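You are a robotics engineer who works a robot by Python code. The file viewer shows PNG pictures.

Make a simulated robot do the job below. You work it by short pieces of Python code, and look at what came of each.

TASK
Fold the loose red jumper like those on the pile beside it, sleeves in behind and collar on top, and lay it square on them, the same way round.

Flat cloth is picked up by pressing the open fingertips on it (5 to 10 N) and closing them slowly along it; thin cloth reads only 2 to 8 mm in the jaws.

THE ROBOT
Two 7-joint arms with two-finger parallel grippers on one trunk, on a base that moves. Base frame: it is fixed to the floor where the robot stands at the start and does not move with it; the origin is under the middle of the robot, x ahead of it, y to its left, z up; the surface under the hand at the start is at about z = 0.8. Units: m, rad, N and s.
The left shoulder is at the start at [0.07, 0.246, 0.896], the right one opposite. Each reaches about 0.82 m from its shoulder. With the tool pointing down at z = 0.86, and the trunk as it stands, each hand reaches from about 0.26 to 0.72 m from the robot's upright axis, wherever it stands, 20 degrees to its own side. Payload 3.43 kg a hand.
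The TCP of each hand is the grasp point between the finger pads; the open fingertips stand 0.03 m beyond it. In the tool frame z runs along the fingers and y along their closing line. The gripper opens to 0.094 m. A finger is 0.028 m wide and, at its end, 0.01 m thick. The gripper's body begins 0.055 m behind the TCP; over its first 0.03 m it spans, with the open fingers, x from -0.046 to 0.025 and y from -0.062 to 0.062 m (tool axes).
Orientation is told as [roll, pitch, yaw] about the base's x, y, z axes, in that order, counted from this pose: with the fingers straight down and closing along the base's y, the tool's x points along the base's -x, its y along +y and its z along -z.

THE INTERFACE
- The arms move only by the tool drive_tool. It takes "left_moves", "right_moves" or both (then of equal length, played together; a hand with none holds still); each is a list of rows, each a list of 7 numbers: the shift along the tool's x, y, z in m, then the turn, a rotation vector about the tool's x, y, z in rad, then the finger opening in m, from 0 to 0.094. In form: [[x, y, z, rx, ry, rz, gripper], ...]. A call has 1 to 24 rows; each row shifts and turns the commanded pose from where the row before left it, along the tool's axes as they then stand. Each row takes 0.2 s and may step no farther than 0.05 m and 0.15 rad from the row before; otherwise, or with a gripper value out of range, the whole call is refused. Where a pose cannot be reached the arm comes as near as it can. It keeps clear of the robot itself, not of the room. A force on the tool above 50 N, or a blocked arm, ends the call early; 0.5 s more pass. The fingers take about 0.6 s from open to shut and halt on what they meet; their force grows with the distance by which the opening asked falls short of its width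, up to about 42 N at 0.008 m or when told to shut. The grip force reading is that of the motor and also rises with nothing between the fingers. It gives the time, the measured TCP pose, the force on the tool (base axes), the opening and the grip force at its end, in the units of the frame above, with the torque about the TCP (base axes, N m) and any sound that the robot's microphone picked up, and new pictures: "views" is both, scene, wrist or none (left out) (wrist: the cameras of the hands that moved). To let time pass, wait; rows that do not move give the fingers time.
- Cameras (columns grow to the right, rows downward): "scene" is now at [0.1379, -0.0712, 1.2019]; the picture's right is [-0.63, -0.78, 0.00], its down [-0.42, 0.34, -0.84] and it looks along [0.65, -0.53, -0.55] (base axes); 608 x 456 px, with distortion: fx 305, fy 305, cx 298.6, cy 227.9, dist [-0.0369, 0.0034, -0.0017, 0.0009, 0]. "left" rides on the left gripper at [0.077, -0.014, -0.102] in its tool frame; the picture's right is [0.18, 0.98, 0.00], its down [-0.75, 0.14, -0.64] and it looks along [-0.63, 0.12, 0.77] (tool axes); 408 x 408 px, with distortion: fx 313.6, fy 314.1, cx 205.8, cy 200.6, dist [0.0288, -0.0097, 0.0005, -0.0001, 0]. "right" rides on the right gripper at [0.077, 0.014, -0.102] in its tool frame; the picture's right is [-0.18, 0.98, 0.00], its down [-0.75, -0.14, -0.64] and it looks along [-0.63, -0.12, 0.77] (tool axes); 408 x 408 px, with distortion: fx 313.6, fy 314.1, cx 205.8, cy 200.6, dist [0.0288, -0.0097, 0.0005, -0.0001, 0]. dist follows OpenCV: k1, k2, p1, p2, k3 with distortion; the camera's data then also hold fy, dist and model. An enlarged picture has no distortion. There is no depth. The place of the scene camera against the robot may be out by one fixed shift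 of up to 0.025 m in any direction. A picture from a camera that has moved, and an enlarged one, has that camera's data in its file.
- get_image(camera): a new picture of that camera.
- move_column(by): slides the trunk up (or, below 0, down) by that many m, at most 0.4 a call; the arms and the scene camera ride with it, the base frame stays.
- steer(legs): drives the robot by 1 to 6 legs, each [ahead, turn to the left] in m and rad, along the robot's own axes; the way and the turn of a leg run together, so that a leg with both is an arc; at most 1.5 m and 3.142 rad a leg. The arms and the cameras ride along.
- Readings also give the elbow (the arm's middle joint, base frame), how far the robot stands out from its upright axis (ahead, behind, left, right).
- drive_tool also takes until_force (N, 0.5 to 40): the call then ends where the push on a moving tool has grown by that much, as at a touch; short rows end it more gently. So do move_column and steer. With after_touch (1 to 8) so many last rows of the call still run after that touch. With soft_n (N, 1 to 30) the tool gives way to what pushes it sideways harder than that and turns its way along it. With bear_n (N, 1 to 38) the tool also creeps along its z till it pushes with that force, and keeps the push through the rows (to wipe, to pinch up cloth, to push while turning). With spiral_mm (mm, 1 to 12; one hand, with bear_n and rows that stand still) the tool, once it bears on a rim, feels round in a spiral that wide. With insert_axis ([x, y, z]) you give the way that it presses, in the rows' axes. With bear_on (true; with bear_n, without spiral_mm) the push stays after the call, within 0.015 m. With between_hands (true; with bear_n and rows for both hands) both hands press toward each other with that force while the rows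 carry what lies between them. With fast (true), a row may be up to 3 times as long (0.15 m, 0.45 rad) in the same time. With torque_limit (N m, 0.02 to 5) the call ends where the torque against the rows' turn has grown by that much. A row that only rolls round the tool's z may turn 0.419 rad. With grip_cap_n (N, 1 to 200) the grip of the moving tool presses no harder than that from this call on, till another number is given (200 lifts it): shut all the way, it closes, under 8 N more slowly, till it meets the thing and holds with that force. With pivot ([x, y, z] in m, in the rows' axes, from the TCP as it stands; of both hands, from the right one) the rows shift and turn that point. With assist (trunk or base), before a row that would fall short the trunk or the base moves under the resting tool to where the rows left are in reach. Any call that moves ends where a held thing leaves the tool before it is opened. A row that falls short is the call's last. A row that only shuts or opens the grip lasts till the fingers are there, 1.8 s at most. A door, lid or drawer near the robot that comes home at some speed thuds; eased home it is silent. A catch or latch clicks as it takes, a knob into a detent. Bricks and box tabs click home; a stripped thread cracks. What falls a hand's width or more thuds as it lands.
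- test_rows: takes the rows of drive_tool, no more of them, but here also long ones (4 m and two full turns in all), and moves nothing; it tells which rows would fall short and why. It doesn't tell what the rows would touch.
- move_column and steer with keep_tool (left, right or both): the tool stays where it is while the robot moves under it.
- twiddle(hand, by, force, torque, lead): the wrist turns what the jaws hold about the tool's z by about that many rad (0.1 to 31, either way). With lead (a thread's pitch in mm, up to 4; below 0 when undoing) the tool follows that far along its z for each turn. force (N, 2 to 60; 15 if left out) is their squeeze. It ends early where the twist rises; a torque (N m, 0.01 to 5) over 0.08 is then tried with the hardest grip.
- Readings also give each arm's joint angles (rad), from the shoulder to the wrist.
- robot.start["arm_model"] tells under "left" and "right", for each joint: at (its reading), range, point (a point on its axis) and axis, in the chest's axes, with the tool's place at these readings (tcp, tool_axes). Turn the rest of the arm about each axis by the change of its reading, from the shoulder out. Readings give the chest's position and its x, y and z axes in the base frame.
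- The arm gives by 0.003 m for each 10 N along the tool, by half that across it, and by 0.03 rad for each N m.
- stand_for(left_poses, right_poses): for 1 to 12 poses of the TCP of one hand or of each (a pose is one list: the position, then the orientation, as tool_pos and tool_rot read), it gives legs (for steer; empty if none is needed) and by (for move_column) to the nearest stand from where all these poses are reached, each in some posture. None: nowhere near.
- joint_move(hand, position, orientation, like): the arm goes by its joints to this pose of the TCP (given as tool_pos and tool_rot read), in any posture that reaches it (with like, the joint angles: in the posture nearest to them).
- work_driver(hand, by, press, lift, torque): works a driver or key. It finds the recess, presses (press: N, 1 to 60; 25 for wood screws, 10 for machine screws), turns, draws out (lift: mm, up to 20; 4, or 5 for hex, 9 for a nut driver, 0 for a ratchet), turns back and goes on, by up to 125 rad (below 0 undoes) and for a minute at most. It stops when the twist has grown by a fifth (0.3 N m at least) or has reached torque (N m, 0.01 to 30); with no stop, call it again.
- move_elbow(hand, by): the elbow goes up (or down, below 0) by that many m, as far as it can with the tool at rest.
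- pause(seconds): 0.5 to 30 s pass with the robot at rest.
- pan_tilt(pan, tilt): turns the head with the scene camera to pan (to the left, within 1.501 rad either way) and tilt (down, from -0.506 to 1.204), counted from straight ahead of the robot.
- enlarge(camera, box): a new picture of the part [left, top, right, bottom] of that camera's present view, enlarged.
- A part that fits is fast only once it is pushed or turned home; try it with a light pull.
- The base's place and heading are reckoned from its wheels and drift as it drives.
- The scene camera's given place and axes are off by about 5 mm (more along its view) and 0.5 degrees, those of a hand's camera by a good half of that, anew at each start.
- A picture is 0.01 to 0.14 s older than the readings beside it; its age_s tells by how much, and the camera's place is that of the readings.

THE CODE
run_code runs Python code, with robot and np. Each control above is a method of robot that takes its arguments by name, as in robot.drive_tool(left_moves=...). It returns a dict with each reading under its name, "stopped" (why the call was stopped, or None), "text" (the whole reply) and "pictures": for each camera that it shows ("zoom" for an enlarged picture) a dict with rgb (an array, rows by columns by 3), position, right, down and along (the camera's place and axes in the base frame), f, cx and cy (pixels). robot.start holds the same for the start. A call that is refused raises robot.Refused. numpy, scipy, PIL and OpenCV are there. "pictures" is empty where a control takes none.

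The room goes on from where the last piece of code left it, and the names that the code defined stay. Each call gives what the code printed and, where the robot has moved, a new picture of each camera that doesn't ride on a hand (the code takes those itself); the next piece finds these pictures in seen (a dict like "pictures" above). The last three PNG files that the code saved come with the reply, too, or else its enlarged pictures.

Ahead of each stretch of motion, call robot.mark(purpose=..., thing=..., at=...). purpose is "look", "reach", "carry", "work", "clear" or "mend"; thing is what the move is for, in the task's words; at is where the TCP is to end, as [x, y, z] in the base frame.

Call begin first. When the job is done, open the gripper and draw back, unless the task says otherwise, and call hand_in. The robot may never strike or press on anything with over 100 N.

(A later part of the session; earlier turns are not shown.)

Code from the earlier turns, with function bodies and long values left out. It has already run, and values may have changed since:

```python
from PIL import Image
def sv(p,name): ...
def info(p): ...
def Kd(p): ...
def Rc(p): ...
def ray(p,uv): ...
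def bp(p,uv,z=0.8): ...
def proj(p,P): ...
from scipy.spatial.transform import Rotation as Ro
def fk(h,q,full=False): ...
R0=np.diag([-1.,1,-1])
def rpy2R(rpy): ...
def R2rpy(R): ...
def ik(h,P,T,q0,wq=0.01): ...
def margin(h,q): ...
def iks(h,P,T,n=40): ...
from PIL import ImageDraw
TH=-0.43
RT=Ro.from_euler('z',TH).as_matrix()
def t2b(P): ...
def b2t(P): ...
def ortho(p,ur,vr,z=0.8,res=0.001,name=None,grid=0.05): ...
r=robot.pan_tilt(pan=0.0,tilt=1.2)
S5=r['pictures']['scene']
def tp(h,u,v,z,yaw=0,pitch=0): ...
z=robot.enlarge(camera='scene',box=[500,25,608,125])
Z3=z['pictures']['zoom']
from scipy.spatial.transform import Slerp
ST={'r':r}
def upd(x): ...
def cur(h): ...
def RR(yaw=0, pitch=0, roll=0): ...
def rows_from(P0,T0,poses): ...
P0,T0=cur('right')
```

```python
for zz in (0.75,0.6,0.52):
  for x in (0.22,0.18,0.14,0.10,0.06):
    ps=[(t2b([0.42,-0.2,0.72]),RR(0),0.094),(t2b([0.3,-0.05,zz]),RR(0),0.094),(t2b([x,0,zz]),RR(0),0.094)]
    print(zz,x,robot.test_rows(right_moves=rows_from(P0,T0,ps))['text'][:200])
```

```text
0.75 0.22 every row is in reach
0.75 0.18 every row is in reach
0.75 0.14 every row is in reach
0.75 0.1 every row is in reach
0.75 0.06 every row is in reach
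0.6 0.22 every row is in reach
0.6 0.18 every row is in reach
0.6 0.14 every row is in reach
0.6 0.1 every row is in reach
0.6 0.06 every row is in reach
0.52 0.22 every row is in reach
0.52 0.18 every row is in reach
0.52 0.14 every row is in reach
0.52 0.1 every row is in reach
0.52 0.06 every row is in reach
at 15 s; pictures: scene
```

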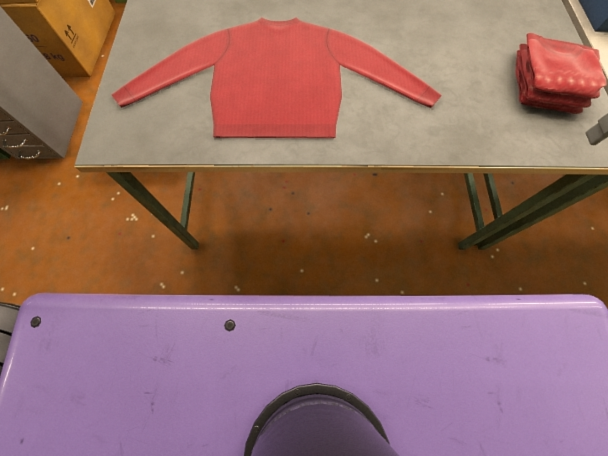

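```python
for zz in (1.0,0.9,0.75,0.6):
  for x in (0.25,0.15,0.05,0.0,-0.05,-0.1):
    ps=[(t2b([0.42,-0.2,zz]),RR(0),0.094),(t2b([0.3,-0.05,zz]),RR(0),0.094),(t2b([x,0,zz]),RR(0),0.094)]
    print(zz,x,robot.test_rows(right_moves=rows_from(P0,T0,ps))['text'][:260].replace('\n',' '))
```

```text
1.0 0.25 every row is in reach
1.0 0.15 right hand would fall short: row 3 (row 3: the arm would meet the robot's body; short by 0.093 m and 0.0 rad; no clear posture reaches the last pose from here; it does with the base -0.1 m ahead and 0.0 to the left; with assist the robot looks for a place from
1.0 0.05 right hand would fall short: row 3 (row 3: the arm would meet the robot's body; short by 0.191 m and 0.0 rad; no clear posture reaches the last pose from here; it does with the base -0.2 m ahead and 0.0 to the left; with assist the robot looks for a place from
1.0 0.0 right hand would fall short: row 3 (row 3: the arm would meet the robot's body; short by 0.242 m and 0.0 rad; the last pose is in reach with the trunk moved by -0.45 m; with assist the robot looks for a place from which the rows are in reach)
1.0 -0.05 right hand would fall short: row 3 (row 3: the arm would meet the robot's body; short by 0.29 m and 0.0 rad; no clear posture reaches the last pose from here; it does with the base 0.2 m ahead and 0.0 to the left; with assist the robot looks for a place from w
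1.0 -0.1 right hand would fall short: row 3 (row 3: the arm would meet the robot's body; short by 0.34 m and 0.0 rad; no clear posture reaches the last pose from here; it does with the base 0.2 m ahead and 0.0 to the left; with assist the robot looks for a place from w
0.9 0.25 every row is in reach
0.9 0.15 right hand would fall short: row 3 (row 3: the arm would meet the robot's body; short by 0.093 m and 0.0 rad; no clear posture reaches the last pose from here; it does with the base -0.1 m ahead and 0.0 to the left; with assist the robot looks for a place from
0.9 0.05 right hand would fall short: row 3 (row 3: the arm would meet the robot's body; short by 0.191 m and 0.0 rad; no clear posture reaches the last pose from here; it does with the base -0.2 m ahead and 0.0 to the left; with assist the robot looks for a place from
0.9 0.0 right hand would fall short: row 3 (row 3: the arm would meet the robot's body; short by 0.242 m and 0.0 rad; the last pose is in reach with the trunk moved by -0.55 m; with assist the robot looks for a place from which the rows are in reach)
0.9 -0.05 right hand would fall short: row 3 (row 3: the arm would meet the robot's body; short by 0.291 m and 0.0 rad; no clear posture reaches the last pose from here; it does with the base 0.2 m ahead and 0.0 to the left; with assist the robot looks for a place from 
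0.9 -0.1 right hand would fall short: row 3 (row 3: the arm would meet the robot's body; short by 0.34 m and 0.0 rad; no clear posture reaches the last pose from here; it does with the base 0.2 m ahead and 0.0 to the left; with assist the robot looks for a place from w
0.75 0.25 every row is in reach
0.75 0.15 every row is in reach
0.75 0.05 every row is in reach
0.75 0.0 right hand would fall short: row 3 (row 3: the arm would meet the robot's body; short by 0.046 m and 0.0 rad; no clear posture reaches the last pose from here; it does with the base -0.1 m ahead and 0.0 to the left; it does with the tool turned by [-0.175, 0.4
0.75 -0.05 right hand would fall short: row 3 (row 3: the arm would meet the robot's body; short by 0.097 m and 0.0 rad; no clear posture reaches the last pose from here; it does with the base -0.1 m ahead and 0.0 to the left; with assist the robot looks for a place from
0.75 -0.1 right hand would fall short: row 3 (row 3: the arm would meet the robot's body; short by 0.147 m and 0.0 rad; no clear posture reaches the last pose from here; it does with the base 0.2 m ahead and 0.0 to the left; with assist the robot looks for a place from 
0.6 0.25 every row is in reach
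0.6 0.15 every row is in reach
0.6 0.05 every row is in reach
0.6 0.0 right hand would fall short: row 3 (row 3: the arm would meet the robot's body; short by 0.052 m and 0.0 rad; no clear posture reaches the last pose from here; it does with the base -0.1 m ahead and 0.0 to the left; it does with the tool turned by [0.227, 0.47
0.6 -0.05 right hand would fall short: row 3 (row 3: the arm would meet the robot's body; short by 0.101 m and 0.0 rad; no clear posture reaches the last pose from here; it does with the base -0.1 m ahead and 0.0 to the left; with assist the robot looks for a place from
0.6 -0.1 right hand would fall short: row 3 (row 3: the arm would meet the robot's body; short by 0.151 m and 0.0 rad; no clear posture reaches the last pose from here; it does with the base -0.2 m ahead and 0.0 to the left; with assist the robot looks for a place from
at 15 s; pictures: scene
```

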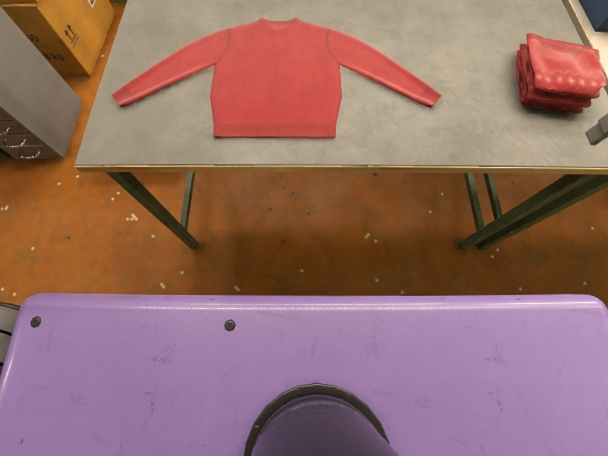

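```python
robot.mark(purpose='reach',thing='loose red jumper',at=t2b([0.76,-0.5,1.02]).tolist())
r=upd(robot.steer(legs=[[0.168,0.33],[0.168,-0.33]])); print(r['text'])
S6=r['pictures']['scene']; print(info(S6))
ortho(S6,(0.45,1.15),(-0.85,0.6),res=0.00125,name='o1.png');
```

```text
time_s: 18.8
left_tool_pos: [0.6637, -0.205, 1.3456]
left_tool_rot: [-0.002, -0.002, -0.44]
left_ft_force: [-1.6, -1.7, -0.2]
left_torque: [0.23, -0.22, -0.01]
left_finger_gap: 0.094
left_finger_force: 0.1
left_joint angles: [2.609, 0.358, 1.405, 1.442, 1.597, 2.421, -2.902]
left_elbow: [0.657, 0.106, 1.407]
right_tool_pos: [0.4775, -0.7719, 1.0201]
right_tool_rot: [-0.002, 0.002, -0.447]
right_ft_force: [0.1, -0.3, -0.2]
right_torque: [0.05, 0.0, 0.0]
right_finger_gap: 0.094
right_finger_force: 0.1
right_joint angles: [1.738, 1.578, 1.522, 1.625, -0.855, -2.089, 0.763]
right_elbow: [0.183, -0.617, 1.17]
trunk travel left (down, up): [-0.747, 0.093]
robot x, y, heading: [0.3248, -0.0894, -0.439]
stands out: [0.49, 0.27, 0.39, 0.61]
chest position: [0.3239, -0.0908, 1.1672]
chest axes: [[0.9039, -0.4277, -0.0001], [0.4277, 0.9039, 0.0002], [0.0, -0.0002, 1.0]]
head pan, tilt: [0.002, 1.201]
{'position': [0.429, -0.1405, 1.4154], 'right': [-0.4268, -0.9043, -0.0002], 'down': [-0.843, 0.398, -0.3618], 'along': [0.3273, -0.1543, -0.9322], 'f': 305.0, 'cx': 298.6, 'cy': 227.9, 'fy': 305.0, 'dist': [-0.0369, 0.0034, -0.0017, 0.0009, 0.0], 'model': 'radial', 'age_s': 0.047}
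at 19 s; pictures: scene, o1.png
```

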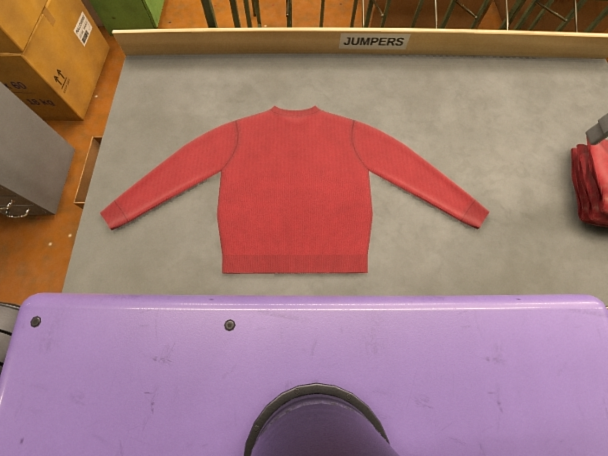

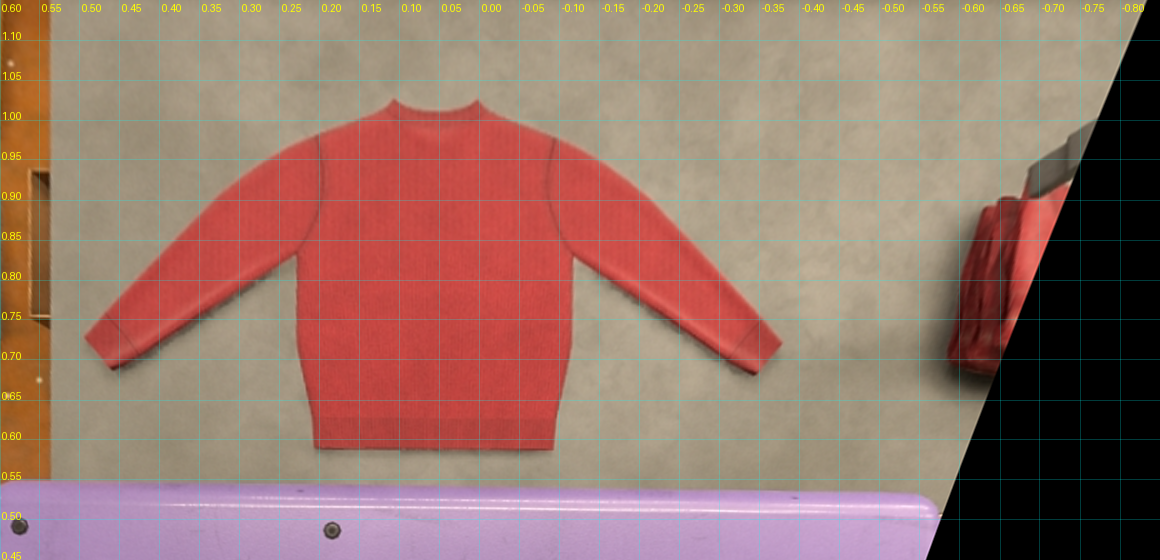

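```python
GAP={'left':0.094,'right':0.094}
def W(u,v,z,yaw=0,roll=0,pitch=0,g=None,tilt=0):
    # tilt: turn about the hand's own horizontal x (positive: wrist leans toward the hand's -y)
    T=RR(yaw,pitch,roll)@Ro.from_euler('x',-tilt).as_matrix()
    return (t2b([u,v,z]),T,g)
def seg(a,b,n,ease=False):
    s=Slerp([0,1],Ro.from_matrix([a[1],b[1]])); out=[]
    for i in range(1,n+1):
        t=i/n
        if ease: t=0.5*t+0.5*(3*t*t-2*t**3)
        out.append((a[0]+(b[0]-a[0])*t,s(t).as_matrix(),a[2]+(b[2]-a[2])*t))
    return out
def nrows(a,b,dp=0.038,dr=0.115):
    return max(1,int(np.ceil(max(np.linalg.norm(a[0]-b[0])/dp,Ro.from_matrix(a[1].T@b[1]).magnitude()/dr))))
def here(h):
    P,T=cur(h); return (P,T,GAP[h])
def path(h,wps,ns=None,start=None,**k):
    a=start or here(h); out=[]
    for i,b in enumerate(wps):
        b=(b[0],b[1],a[2] if b[2] is None else b[2])
        out+=seg(a,b,ns[i] if ns else nrows(a,b,**k)); a=b
    return out
def show(x):
    for h in ('left','right'):
        print(h,'uvz',np.round(b2t(x[h+'_tool_pos']),4).tolist(),'rpy',np.round(R2rpy(RT.T@rpy2R(x[h+'_tool_rot'])),3).tolist(),'F',x[h+'_ft_force'],'Tq',x[h+'_torque'],'gap',x[h+'_finger_gap'],x[h+'_finger_force'],'q',x[h+'_joint angles'])
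    known=('time_s','left_','right_','trunk travel','robot x','stands out','chest','head pan')
    print('t',x['time_s'],'chest',x['chest position'],'stopped:',x['stopped'],[l for l in x['text'].split('\n') if not l.startswith(known)])
def go(L=None,R=None,test=False,**k):
    n=max(len(L or []),len(R or [])); x=None
    if L and R:
        L=L+[L[-1]]*(n-len(L)); R=R+[R[-1]]*(n-len(R))
    prev={h:cur(h) for h in ('left','right')}
    for i in range(0,n,24):
        a={}
        for h,p in (('left',L),('right',R)):
            if p:
                a[h+'_moves']=rows_from(*prev[h],p[i:i+24]); prev[h]=p[i:i+24][-1][:2]
        if test:
            print(robot.test_rows(**a)['text']); return
        x=upd(robot.drive_tool(**a,**k))
        for h,p in (('left',L),('right',R)):
            if p: GAP[h]=p[i:i+24][-1][2]
        if x['stopped']: break
    show(x); return x
def mark(p,thing,w): robot.mark(purpose=p,thing=thing,at=[float(a) for a in w[0]])
z=robot.enlarge(camera='scene',box=[440,180,520,240]); Z=z['pictures']['zoom']; sv(Z,'z1.png')
print(b2t(bp(S6,[(490,212),(479,228),(101,212),(110,229)],0.805)))
w=W(0.722,-0.345,0.91,yaw=np.radians(-41),g=0.06)
p=path('right',[w]); print(len(p)); go(R=p,test=True)
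mark('reach','right sleeve cuff of the loose jumper',w)
x=go(R=p,views='both')
sv(x['pictures']['right'],'r.png'); H1=x['pictures']['right']; S7=x['pictures']['scene']
ortho(H1,(0.62,0.9),(-0.48,-0.2),z=0.805,res=0.0005,name='o1.png',grid=0.02);
```

```text
[[ 0.71810704 -0.3764001   0.805     ]
 [ 0.68044979 -0.34279055  0.805     ]
 [ 0.72776899  0.48876733  0.805     ]
 [ 0.68693158  0.45936375  0.805     ]]
7
every row is in reach
left uvz [0.6887, 0.0903, 1.3456] rpy [-0.002, -0.002, -0.01] F [-0.5, -1.6, 0.1] Tq [0.21, -0.06, -0.01] gap 0.094 0.1 q [2.609, 0.358, 1.403, 1.442, 1.597, 2.421, -2.902]
right uvz [0.7214, -0.3448, 0.9104] rpy [-0.005, 0.0, -0.718] F [0.2, -1.0, 0.5] Tq [0.13, 0.0, -0.01] gap 0.0599 0.1 q [1.613, 1.576, 1.326, 2.108, -1.168, -1.682, 1.759]
t 20.7 chest [0.3239, -0.0908, 1.1672] stopped: None ["right joints allow a turn about the tool's z of: [1.222, -4.712]"]
at 21 s; pictures: scene, z1.png, r.png, o1.png
```

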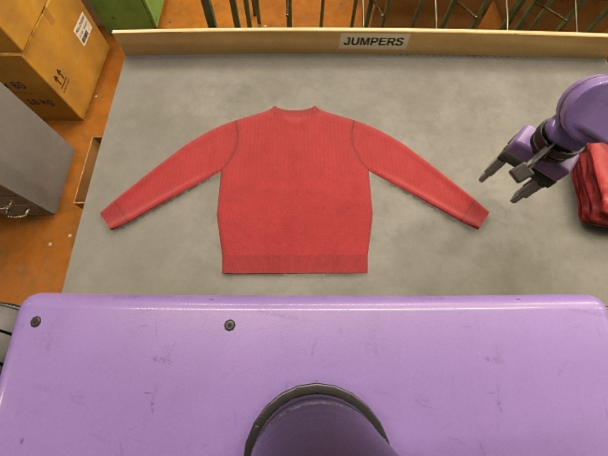

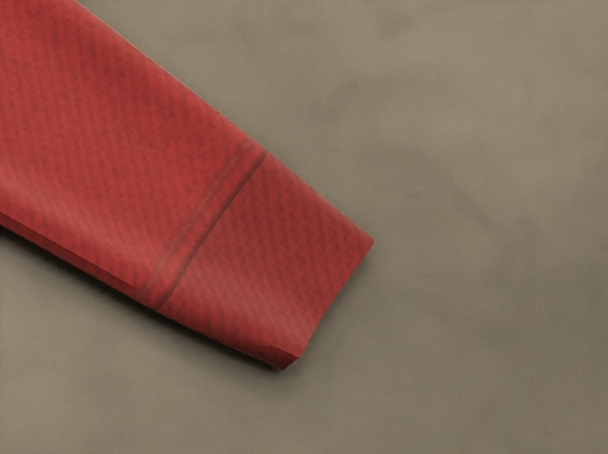

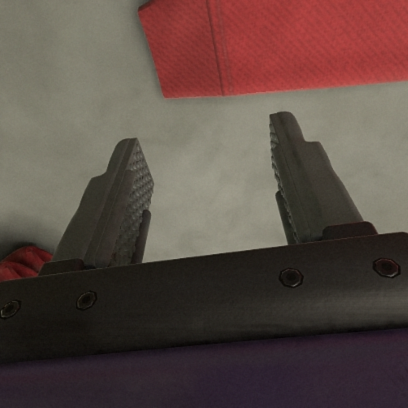

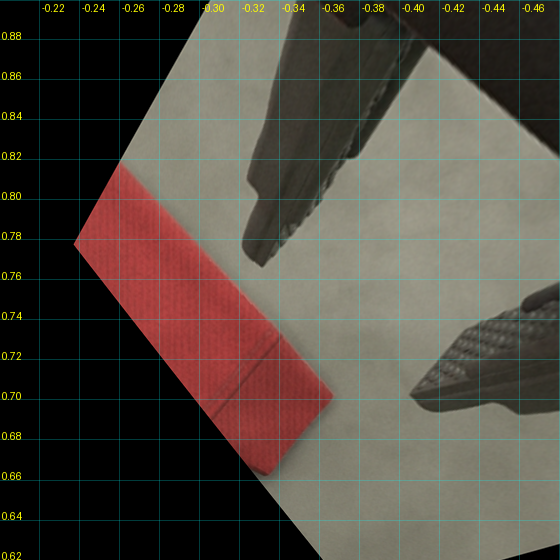

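```python
def tips(h,x=None):
    x=x or ST['r']; P=np.array(x[h+'_tool_pos']); T=rpy2R(x[h+'_tool_rot']); g=x[h+'_finger_gap']
    return np.array([P+T@np.array([0,s*(g/2+0.005),0.03]) for s in (-1,1)])
def overlay(p,pts,name,col=(0,255,0)):
    I=Image.fromarray(np.asarray(p['rgb']).astype(np.uint8)); d=ImageDraw.Draw(I)
    for a in proj(p,pts): d.ellipse([a[0]-3,a[1]-3,a[0]+3,a[1]+3],outline=col)
    I.save(name)
z=robot.enlarge(camera='scene',box=[460,140,560,215]); Z=z['pictures']['zoom']
overlay(Z,tips('right'),'z1.png'); print(proj(Z,tips('right')))
overlay(H1,tips('right'),'r.png'); print(proj(H1,tips('right')))
```

```text
[[310.51430841 392.60481604]
 [122.24739697 274.12848139]]
[[135.91945595 159.47716354]
 [278.83359469 136.17813868]]
at 21 s; pictures: z1.png, r.png
```

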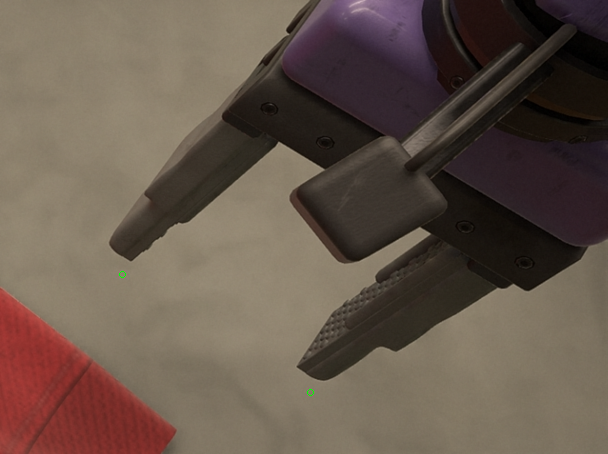

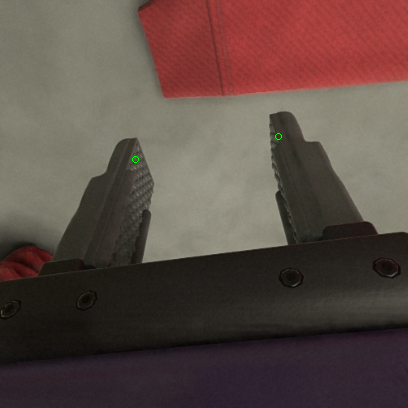

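```python
def tipc(h,x=None,w=0.014):
    x=x or ST['r']; P=np.array(x[h+'_tool_pos']); T=rpy2R(x[h+'_tool_rot']); g=x[h+'_finger_gap']
    return np.array([P+T@np.array([a,s*(g/2+b),0.03]) for s in (-1,1) for a in (w,-w) for b in (0,0.01)])
print(np.round(proj(H1,tipc('right'))));print(np.round(proj(Z,tipc('right'))))
overlay(H1,tipc('right'),'r.png'); overlay(Z,tipc('right'),'z1.png')
ZF=Z; XF=ST['r']
```

```text
[[136. 132.]
 [116. 136.]
 [154. 181.]
 [135. 183.]
 [266. 110.]
 [289. 106.]
 [270. 163.]
 [290. 160.]]
[[278. 413.]
 [305. 430.]
 [316. 356.]
 [343. 373.]
 [116. 310.]
 [ 89. 293.]
 [155. 255.]
 [129. 239.]]
at 21 s; pictures: r.png, z1.png
```

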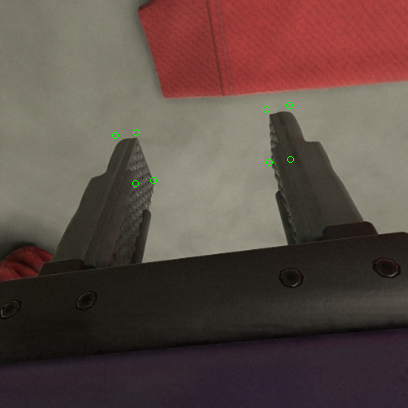

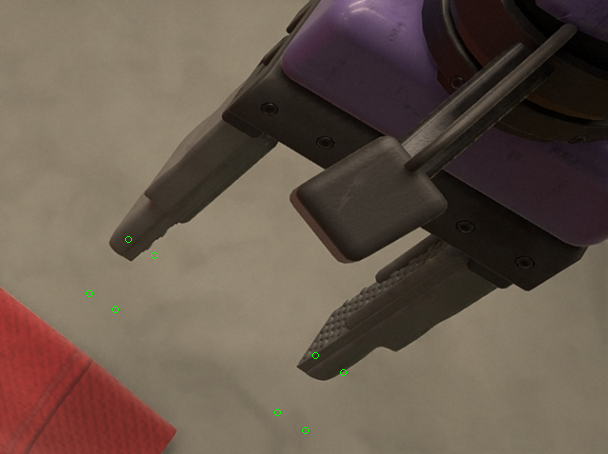

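```python
n=np.array([0.66,0.75]); n/=np.linalg.norm(n)
e=np.array([0.6815,-0.3505]); c=e+0.027*n
w=W(c[0],c[1],0.865,yaw=np.radians(-41),g=0.06); w2=W(c[0],c[1],0.815,yaw=np.radians(-41),g=0.06)
mark('reach','right sleeve cuff of the loose jumper',W(c[0],c[1],0.83))
x=go(R=path('right',[w],ns=[3]),views='wrist'); H2=x['pictures']['right']
x=go(R=path('right',[w2],ns=[10]),until_force=4,views='wrist'); H3=x['pictures']['right']
sv(H2,'r0.png'); sv(H3,'r.png')
```

```text
left uvz [0.689, 0.0903, 1.3456] rpy [-0.002, 0.0, -0.01] F [-0.7, -1.6, -0.2] Tq [0.23, -0.1, -0.01] gap 0.094 0.2 q [2.609, 0.358, 1.403, 1.442, 1.597, 2.421, -2.902]
right uvz [0.7, -0.3302, 0.8651] rpy [0.007, 0.002, -0.717] F [0.6, -0.5, 0.1] Tq [0.08, 0.09, 0.0] gap 0.0599 0.0 q [1.548, 1.588, 1.239, 2.162, -1.33, -1.513, 1.749]
t 21.9 chest [0.3241, -0.0908, 1.1672] stopped: None ["right joints allow a turn about the tool's z of: [1.222, -4.712]"]
left uvz [0.689, 0.0903, 1.3455] rpy [-0.002, 0.0, -0.01] F [0.1, -1.6, 0.1] Tq [0.22, 0.01, -0.01] gap 0.094 0.0 q [2.609, 0.358, 1.403, 1.442, 1.597, 2.421, -2.902]
right uvz [0.6998, -0.3305, 0.834] rpy [0.005, -0.004, -0.71] F [-0.2, -0.8, 2.1] Tq [0.1, -0.08, -0.02] gap 0.0599 0.1 q [1.513, 1.546, 1.182, 2.121, -1.419, -1.407, 1.721]
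t 24.1 chest [0.324, -0.0908, 1.1671] stopped: stopped in row 8 (right hand): the force on the tool changed by as much as was asked; the commanded pose now lies on the row's line, as far along as the tool got ["right joints allow a turn about the tool's z of: [1.222, -4.712]", "stopped in row 8 (right hand): the force on the tool changed by as much as was asked; the commanded pose now lies on the row's line, as far along as the tool got"]
at 24 s; pictures: scene, r0.png, r.png
```

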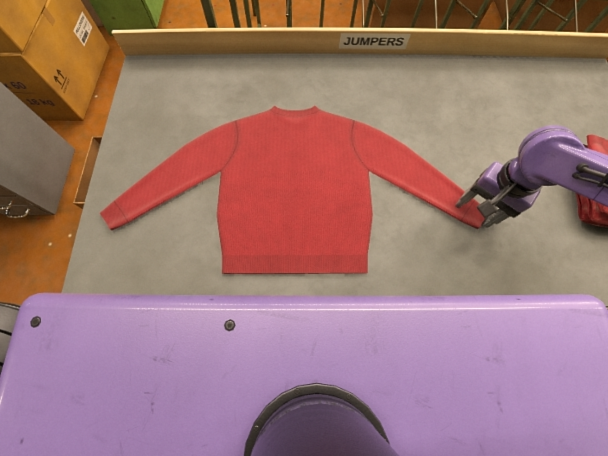

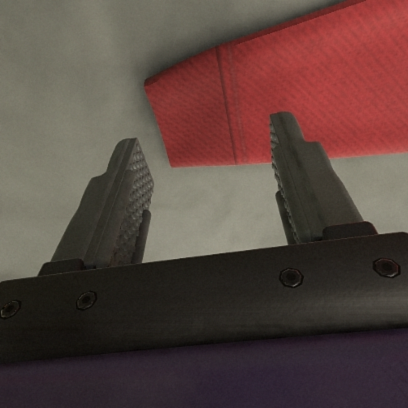

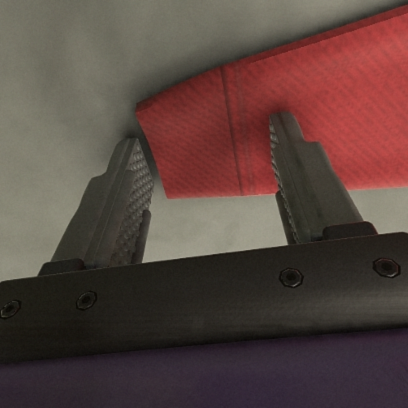

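```python
def pinch_rows(g0,sy,n=8):
    # sy: +1/-1 = side (tool y) of the finger that stays put; 0 = symmetric
    rows=[[0,0,0,0,0,0,g0]]*2
    gs=list(np.linspace(g0,0.014,n+1)[1:])+[0.0]; gp=g0
    for g in gs:
        rows.append([0,float(sy*(gp-max(g,0.006))/2),0,0,0,0,float(g)]); gp=g
    return rows+[[0,0,0,0,0,0,0.0]]*2
robot.mark(purpose='work',thing='right sleeve cuff of the loose jumper',at=t2b([0.717,-0.31,0.833]).tolist())
x=upd(robot.drive_tool(right_moves=pinch_rows(0.06,1),bear_n=7,views='wrist')); GAP['right']=0; show(x)
sv(x['pictures']['right'],'r.png')
z=robot.enlarge(camera='scene',box=[420,160,520,235]); sv(z['pictures']['zoom'],'z1.png')
```

```text
left uvz [0.6875, 0.0911, 1.346] rpy [-0.002, -0.002, -0.01] F [-0.1, -1.6, 0.1] Tq [0.23, -0.01, -0.01] gap 0.094 0.1 q [2.609, 0.358, 1.403, 1.442, 1.597, 2.421, -2.902]
right uvz [0.7166, -0.3099, 0.8337] rpy [0.0, -0.005, -0.71] F [-1.8, -1.2, 8.1] Tq [0.16, -0.05, -0.01] gap 0.0056 8.0 q [1.522, 1.449, 1.178, 2.087, -1.408, -1.412, 1.787]
t 26.9 chest [0.3232, -0.0897, 1.1673] stopped: None ["right joints allow a turn about the tool's z of: [1.222, -4.712]"]
at 27 s; pictures: scene, r.png, z1.png
```

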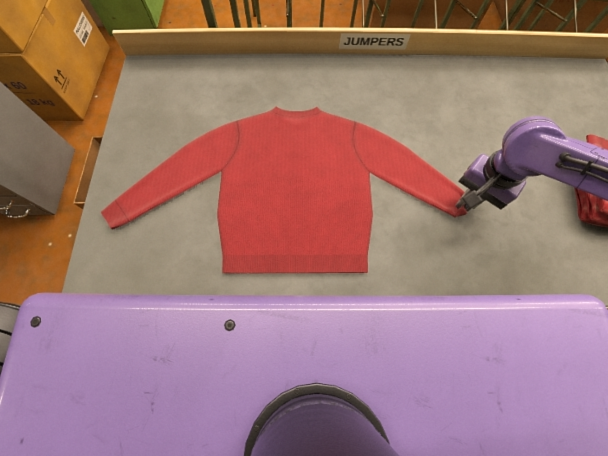

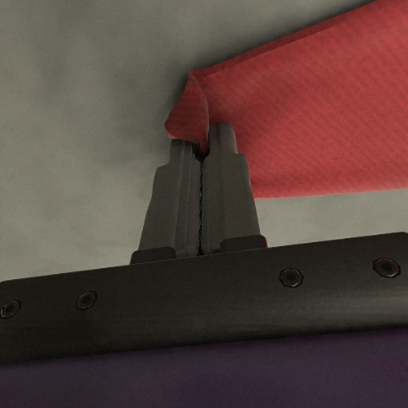

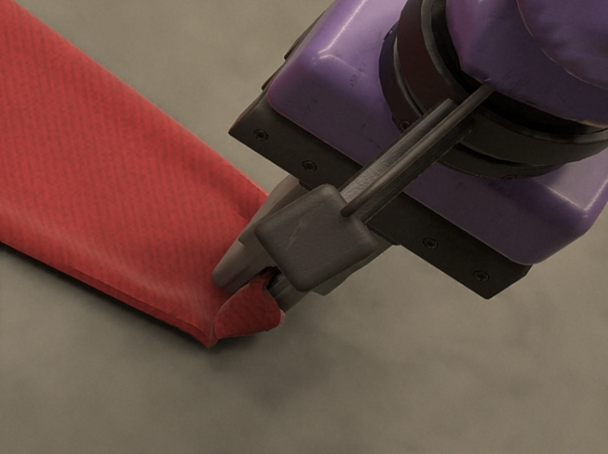

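```python
SH=np.array([-0.017,0.008,0.0])
def fix(p):
    q=dict(p); hd=ST['r']['robot x, y, heading'][2]
    q['position']=np.array(p['position'])+Ro.from_euler('z',hd+0.009).as_matrix()@t2b(SH)@RT; return q
def WT(u,v,z,**k):
    P,T,g=W(u,v,z,**k); return (P-0.03*T[:,2],T,g)
def tip(h):
    P,T=cur(h); return b2t(P+0.03*T[:,2])
def arc(p0,p1,hgt,z0,z1,y0,y1,t0,t1,n,g=0.0,pitch=(0,0)):
    out=[]
    for i in range(1,n+1):
        t=i/n; a=np.pi*t; s=(1-np.cos(a))/2
        p=np.array(p0)+(np.array(p1)-np.array(p0))*s
        out.append(WT(p[0],p[1],z0+(z1-z0)*s+hgt*np.sin(a),yaw=y0+(y1-y0)*t,tilt=t0+(t1-t0)*t,pitch=pitch[0]+(pitch[1]-pitch[0])*t,g=g))
    return out
def refl(p,a,b):
    a=np.array(a);d=np.array(b)-a;d/=np.linalg.norm(d);r=np.array(p)-a
    return a+2*(r@d)*d-r
print(np.round(b2t(bp(fix(S6),[(490,212),(479,228),(370,172),(354,120),(221,171),(237,120),(223,273),(367,272)],0.805)),3))
p0=tip('right')[:2]; p1=refl(p0,(0.812,-0.117),(0.957,-0.095)); print(p0,p1)
A1=arc(p0,p1,0.155,0.804,0.822,np.radians(-41),np.radians(52),0,np.radians(-30),20)
go(R=A1,test=True)
mark('work','right sleeve of the loose jumper',A1[-1])
x=go(R=A1[:10],views='wrist'); sv(x['pictures']['right'],'r.png')
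z=robot.enlarge(camera='scene',box=[270,90,510,270]); sv(z['pictures']['zoom'],'z1.png')
```

```text
[[ 0.701 -0.368  0.805]
 [ 0.663 -0.335  0.805]
 [ 0.805 -0.11   0.805]
 [ 0.956 -0.085  0.805]
 [ 0.812  0.235  0.805]
 [ 0.96   0.208  0.805]
 [ 0.571  0.212  0.805]
 [ 0.57  -0.082  0.805]]
[ 0.71672748 -0.30997156] [0.66377594 0.03902725]
every row is in reach
left uvz [0.6887, 0.0903, 1.3457] rpy [-0.002, -0.002, -0.01] F [0.3, -1.8, -0.3] Tq [0.24, 0.03, -0.01] gap 0.094 0.0 q [2.609, 0.358, 1.405, 1.442, 1.599, 2.421, -2.901]
right uvz [0.6906, -0.1283, 0.9954] rpy [-0.26, 0.002, 0.093] F [0.4, -1.7, -0.4] Tq [0.19, 0.04, -0.05] gap 0.0052 6.6 q [1.854, 0.876, 1.339, 2.307, -0.803, -2.089, 2.009]
t 29.5 chest [0.3238, -0.0909, 1.1675] stopped: None ["right joints allow a turn about the tool's z of: [2.269, -5.585]"]
at 30 s; pictures: scene, r.png, z1.png
```

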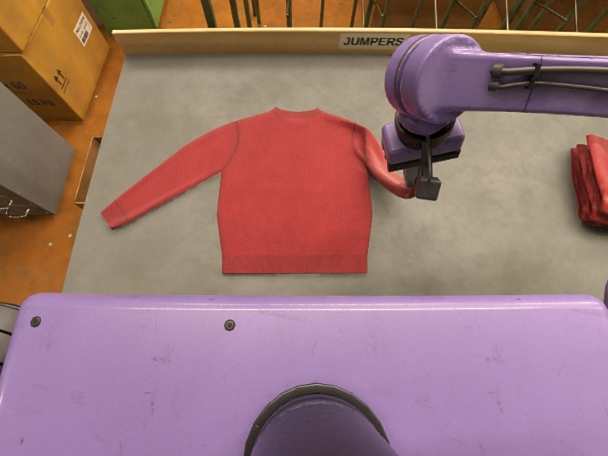

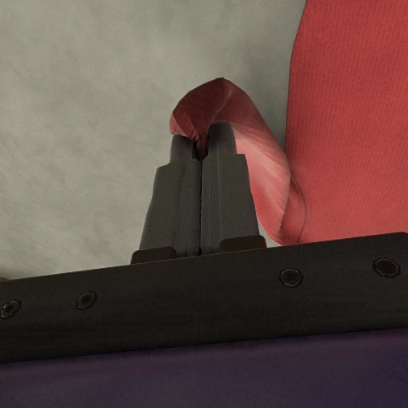

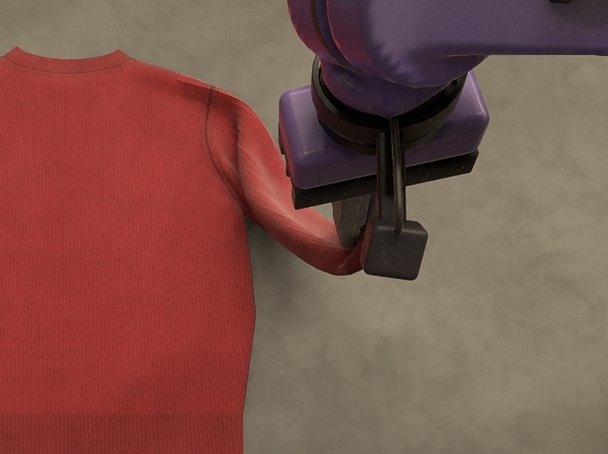

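```python
x=go(R=A1[10:],views='wrist'); sv(x['pictures']['right'],'r.png')
z=robot.enlarge(camera='scene',box=[190,90,430,290]); sv(z['pictures']['zoom'],'z1.png')
```

```text
left uvz [0.6889, 0.0905, 1.3457] rpy [-0.002, -0.002, -0.01] F [0.4, -1.6, 0.4] Tq [0.21, 0.05, -0.01] gap 0.094 0.0 q [2.609, 0.358, 1.405, 1.443, 1.599, 2.419, -2.901]
right uvz [0.6518, 0.0483, 0.8489] rpy [-0.518, -0.002, 0.908] F [-0.9, -1.5, 0.5] Tq [0.22, -0.06, 0.11] gap 0.005 6.1 q [1.485, 0.061, 1.155, 2.03, -1.347, -2.112, 1.859]
t 33.5 chest [0.324, -0.0906, 1.1678] stopped: None ["right joints allow a turn about the tool's z of: [1.222, -5.061]"]
at 34 s; pictures: scene, r.png, z1.png
```

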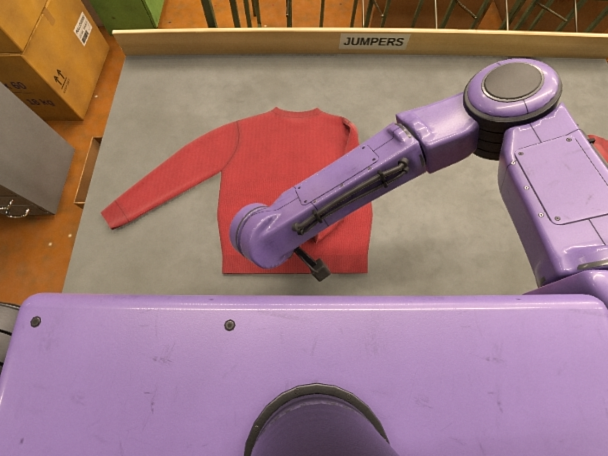

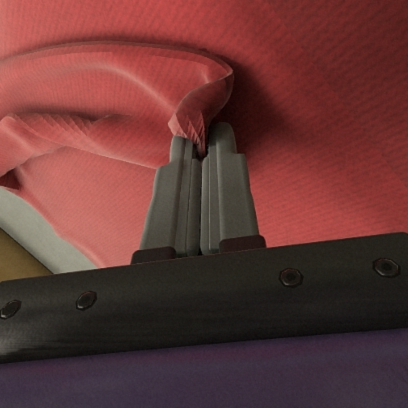

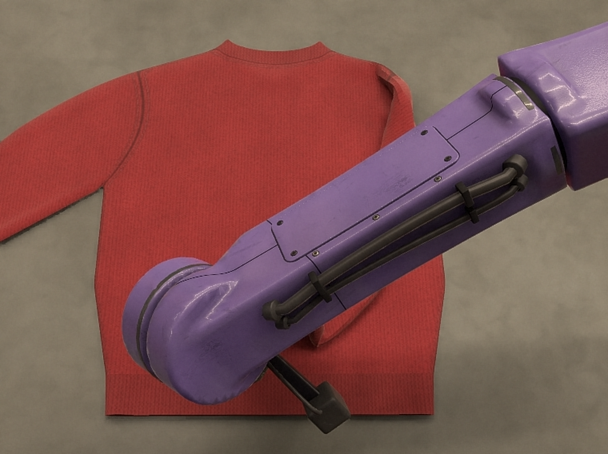

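```python
z=robot.enlarge(camera='scene',box=[315,105,385,160]); sv(z['pictures']['zoom'],'z1.png')
z=robot.enlarge(camera='right',box=[0,20,240,260]); sv(z['pictures']['zoom'],'z2.png')
ortho(x['pictures']['right'],(0.6,1.05),(-0.25,0.2),z=0.812,res=0.0007,name='o1.png',grid=0.05);
```

```text
at 34 s; pictures: z1.png, z2.png, o1.png
```

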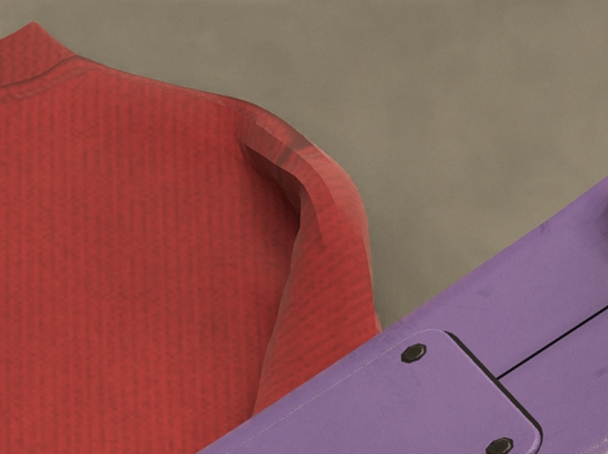

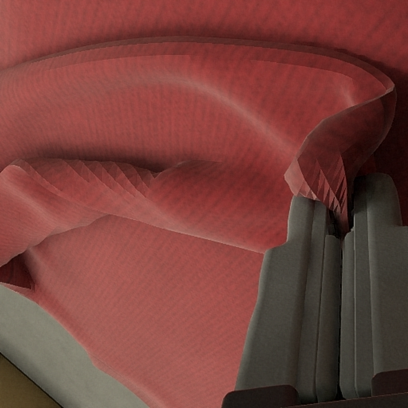

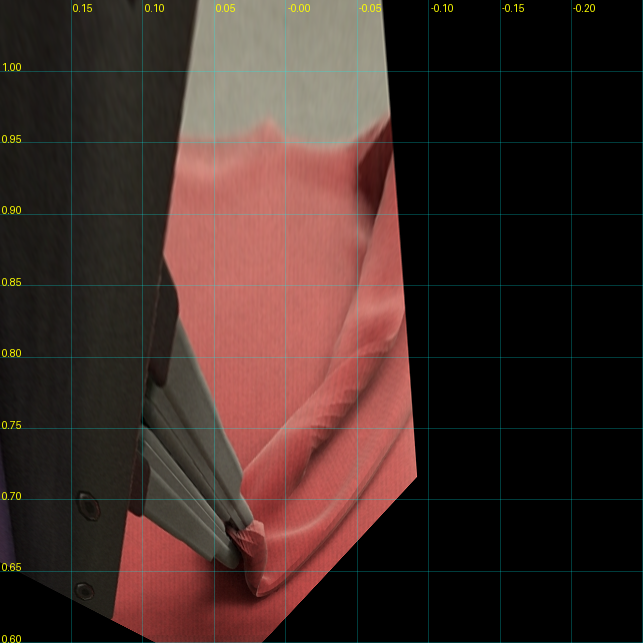

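```python
y=np.radians(52); tl=np.radians(-30)
w1=WT(0.647,0.050,0.822,yaw=y,tilt=tl,g=0.0)
w2=WT(0.645,0.052,0.822,yaw=y,tilt=tl,g=0.03)
w3=WT(0.625,0.068,0.835,yaw=y,tilt=tl,g=0.04)
w4=WT(0.64,0.05,0.89,yaw=np.radians(40),tilt=np.radians(-15),g=0.06)
w5=WT(0.80,-0.24,0.93,yaw=0,g=0.06)
p=path('right',[w1,w2,w3,w4,w5],ns=[3,3,2,3,9]); go(R=p,test=True)
mark('work','right sleeve of the loose jumper',w1)
x=go(R=p[:3])
mark('clear','right sleeve of the loose jumper',w5)
x=go(R=p[3:],views='wrist'); sv(x['pictures']['right'],'r.png')
z=robot.enlarge(camera='scene',box=[190,90,430,290]); sv(z['pictures']['zoom'],'z1.png')
```

```text
every row is in reach
left uvz [0.6888, 0.0907, 1.3456] rpy [-0.002, -0.002, -0.01] F [0.3, -1.5, 0.3] Tq [0.2, 0.05, 0.0] gap 0.094 0.0 q [2.608, 0.358, 1.405, 1.443, 1.599, 2.419, -2.899]
right uvz [0.6353, 0.0592, 0.8469] rpy [-0.531, 0.0, 0.908] F [-0.5, -2.1, 0.1] Tq [0.24, -0.03, 0.09] gap 0.005 6.0 q [1.496, -0.014, 1.136, 2.016, -1.309, -2.119, 1.923]
t 34.7 chest [0.324, -0.0905, 1.1678] stopped: None ["right joints allow a turn about the tool's z of: [1.222, -5.061]"]
left uvz [0.6889, 0.0905, 1.3456] rpy [-0.002, -0.002, -0.01] F [0.3, -0.7, 0.0] Tq [0.11, 0.03, -0.02] gap 0.094 0.0 q [2.609, 0.358, 1.403, 1.445, 1.6, 2.416, -2.897]
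right uvz [0.8007, -0.2407, 0.9596] rpy [0.003, 0.002, 0.002] F [0.0, 0.1, 0.0] Tq [-0.02, 0.0, -0.03] gap 0.0601 0.0 q [1.494, 1.162, 1.607, 1.934, -1.009, -1.878, 1.356]
t 38.7 chest [0.324, -0.0907, 1.1681] stopped: None ["right joints allow a turn about the tool's z of: [1.745, -4.712]"]
at 39 s; pictures: scene, r.png, z1.png
```

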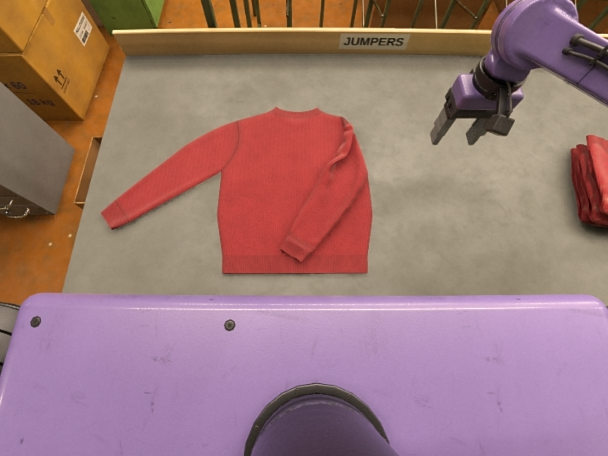

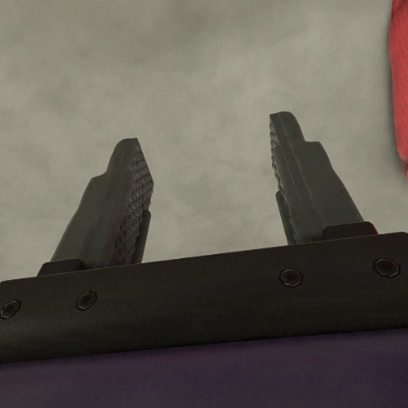

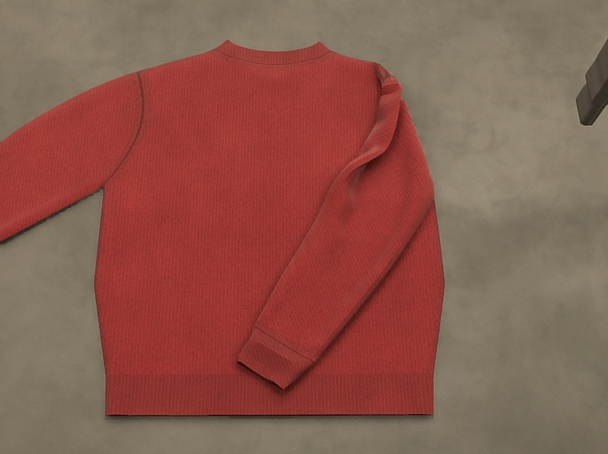

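```python
S8=seen['scene']
z=robot.enlarge(camera='scene',box=[290,105,400,190]); sv(z['pictures']['zoom'],'z1.png')
z=robot.enlarge(camera='scene',box=[170,90,430,285]); Z=z['pictures']['zoom']
ortho(fix(Z),(0.53,1.05),(-0.2,0.32),z=0.808,res=0.0007,name='o1.png');
ch=np.array(ST['r']['chest position']); CA=np.array(ST['r']['chest axes']).T
def toch(w): 
    ch=np.array(ST['r']['chest position']); CA=np.array(ST['r']['chest axes']).T
    return CA.T@(w[0]-ch),CA.T@w[1]
def post(h,w,n=16):
    for o in iks(h,*toch(w),n): print(np.round(o[0],2),np.round(o[1],2),round(o[2],2))
for yy in (41,221):
    print(yy); post('left',WT(0.72,0.43,0.804,yaw=np.radians(yy)),12)
for yy,t in ((-50,30),(130,-30)):
    print(yy); post('left',WT(0.66,0.08,0.83,yaw=np.radians(yy),tilt=np.radians(t)),12)
```

```text
41
[ 0.2  -0.3  -2.55  2.07 -2.32 -2.79  1.2 ] [ 0.15  0.18 -0.27] 0.02
[ 0.26 -0.38 -2.48  2.07 -1.63  2.67  1.9 ] [ 0.16  0.16 -0.26] 0.02
[ 0.26 -0.38 -2.48  2.07 -2.53 -2.67  1.  ] [ 0.16  0.16 -0.26] 0.02
[ 0.23  1.48  2.51  2.07  0.85  1.51 -2.27] [ 0.1   0.53 -0.04] 0.05
[ 1.24  1.52  1.47  2.07  0.93  1.42 -2.22] [ 0.11  0.53 -0.02] 0.44
[-1.06  1.66 -2.55  2.07 -1.39 -1.35  1.73] [0.12 0.53 0.  ] 0.02
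[ 2.4   1.36  0.22  2.07  1.11  1.22 -2.11] [0.14 0.53 0.03] 0.44
[ 2.48  1.23  0.08  2.07  1.24  1.07 -2.05] [0.15 0.52 0.06] 0.44
[ 2.29  0.12 -0.36  2.07  0.79 -0.35 -0.19] [0.3  0.29 0.17] 0.44
221
[ 0.26 -0.38 -2.48  2.07 -1.63  2.67 -1.24] [ 0.16  0.16 -0.26] 0.02
[0.33 1.49 2.41 2.07 0.87 1.49 0.88] [ 0.1   0.53 -0.03] 0.16
[ 1.8   1.5   0.89  2.07 -1.39 -1.39 -1.41] [ 0.12  0.53 -0.01] 0.44
[-1.06  1.66 -2.55  2.07  0.99  1.35  0.96] [0.12 0.53 0.  ] 0.02
[ 2.02 -0.38 -0.66  2.07  1.72 -0.88  2.64] [0.33 0.16 0.1 ] 0.02
[ 2.3   0.13 -0.35  2.07  0.74 -0.34  2.98] [0.3  0.29 0.17] 0.02
[ 2.3   0.13 -0.35  2.07  0.74 -0.34  2.98] [0.3  0.29 0.17] 0.02
[ 2.38  0.37 -0.26  2.07 -0.22 -0.29 -2.49] [0.28 0.36 0.17] 0.44
[ 2.34  0.24 -0.31  2.07  0.34 -0.28 -2.98] [0.29 0.32 0.17] 0.02
-50
[-0.42 -0.32  2.29  2.09  2.84 -2.19  0.29] [-0.02  0.14 -0.25] 0.02
[ 1.12  0.23  1.4   2.09 -0.36  2.69  2.98] [ 0.33  0.28 -0.13] 0.02
[ 1.18  0.22  1.36  2.09 -1.26 -2.59  2.07] [ 0.33  0.28 -0.12] 0.27
[ 1.6   0.07  1.1   2.09  0.49  2.02 -2.58] [ 0.36  0.24 -0.01] 0.42
[ 1.67  0.03  1.06  2.09 -1.3  -1.92  1.88] [0.36 0.23 0.01] 0.42
[ 1.84 -0.07  0.97  2.09  0.83  1.69 -2.34] [0.35 0.2  0.06] 0.33
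[ 2.   -0.19  0.91  2.09 -1.25 -1.47  1.76] [0.33 0.17 0.1 ] 0.21
[ 2.09 -0.26  0.87  2.09  1.16  1.34 -2.17] [0.32 0.15 0.12] 0.14
130
[-0.42 -0.32  2.28  2.09  2.84 -2.19 -2.85] [-0.02  0.14 -0.25] 0.02
[ 1.23  0.21  1.33  2.09 -0.14  2.52  0.04] [ 0.34  0.28 -0.1 ] 0.34
[ 1.36  0.17  1.24  2.09 -1.3  -2.34 -1.15] [ 0.35  0.27 -0.07] 0.42
[1.44 0.14 1.19 2.09 0.25 2.23 0.37] [ 0.36  0.26 -0.05] 0.42
[1.62 0.06 1.09 2.09 0.52 1.99 0.58] [ 0.36  0.24 -0.  ] 0.42
[ 1.94 -0.14  0.93  2.09  0.96  1.55  0.87] [0.34 0.18 0.08] 0.26
at 39 s; pictures: z1.png, o1.png
```

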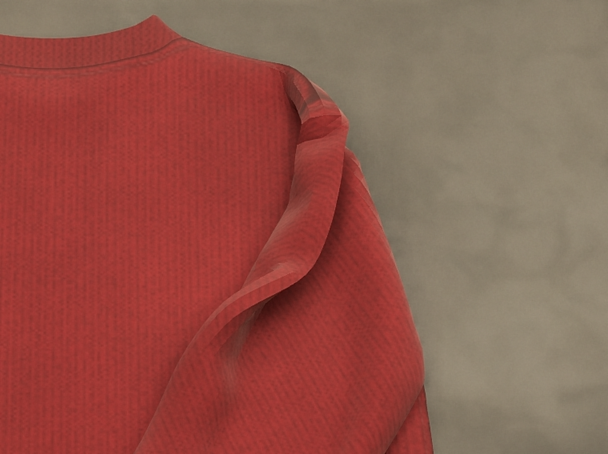

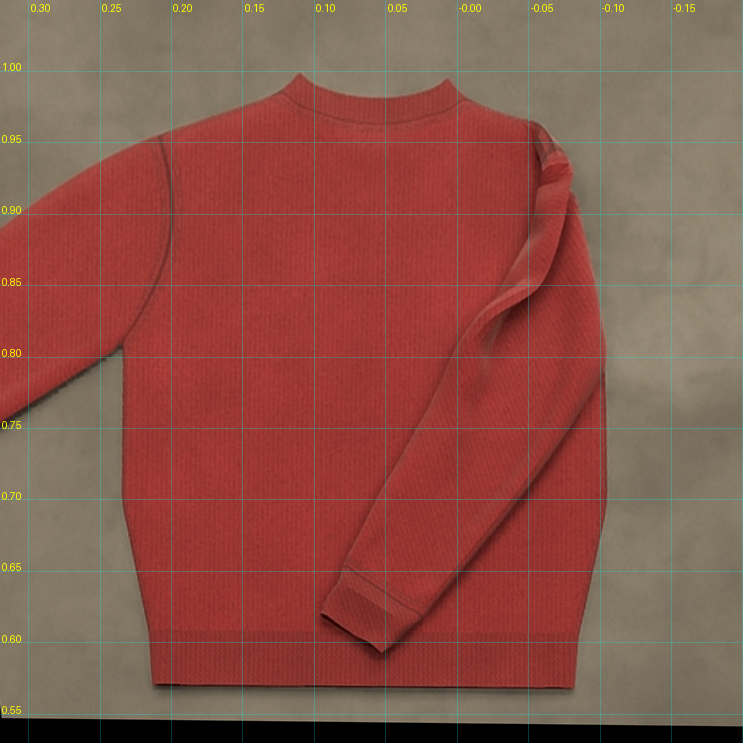

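```python
w0=W(0.71,0.40,1.02,yaw=np.radians(30),g=0.07)
w=W(0.707,0.461,0.88,yaw=np.radians(40),g=0.06)
p=path('left',[w0,w],ns=[12,5]); go(L=p,test=True)
mark('reach','left sleeve cuff of the loose jumper',W(0.707,0.461,0.834))
x=go(L=p,views='wrist'); H=x['pictures']['left']; overlay(H,tipc('left'),'l.png')
ortho(H,(0.6,0.84),(0.34,0.58),z=0.805,res=0.0005,name='o1.png',grid=0.02);
z=robot.enlarge(camera='scene',box=[40,150,150,240]); Z=z['pictures']['zoom']; overlay(fix(Z),tipc('left'),'z1.png')
```

```text
every row is in reach
left uvz [0.7054, 0.461, 0.8802] rpy [0.005, 0.0, 0.697] F [0.0, -1.3, 0.3] Tq [0.18, -0.01, -0.01] gap 0.059 0.0 q [2.229, 1.728, 0.656, 2.133, 0.833, 1.686, -2.475]
right uvz [0.8003, -0.2403, 0.9594] rpy [0.002, 0.0, 0.002] F [0.5, 0.0, 0.2] Tq [-0.01, 0.06, 0.0] gap 0.0601 0.0 q [1.492, 1.162, 1.607, 1.937, -1.012, -1.878, 1.36]
t 42.9 chest [0.324, -0.0907, 1.1681] stopped: None ["left joints allow a turn about the tool's z of: [0.524, -6.283]"]
at 43 s; pictures: scene, l.png, o1.png, z1.png
```

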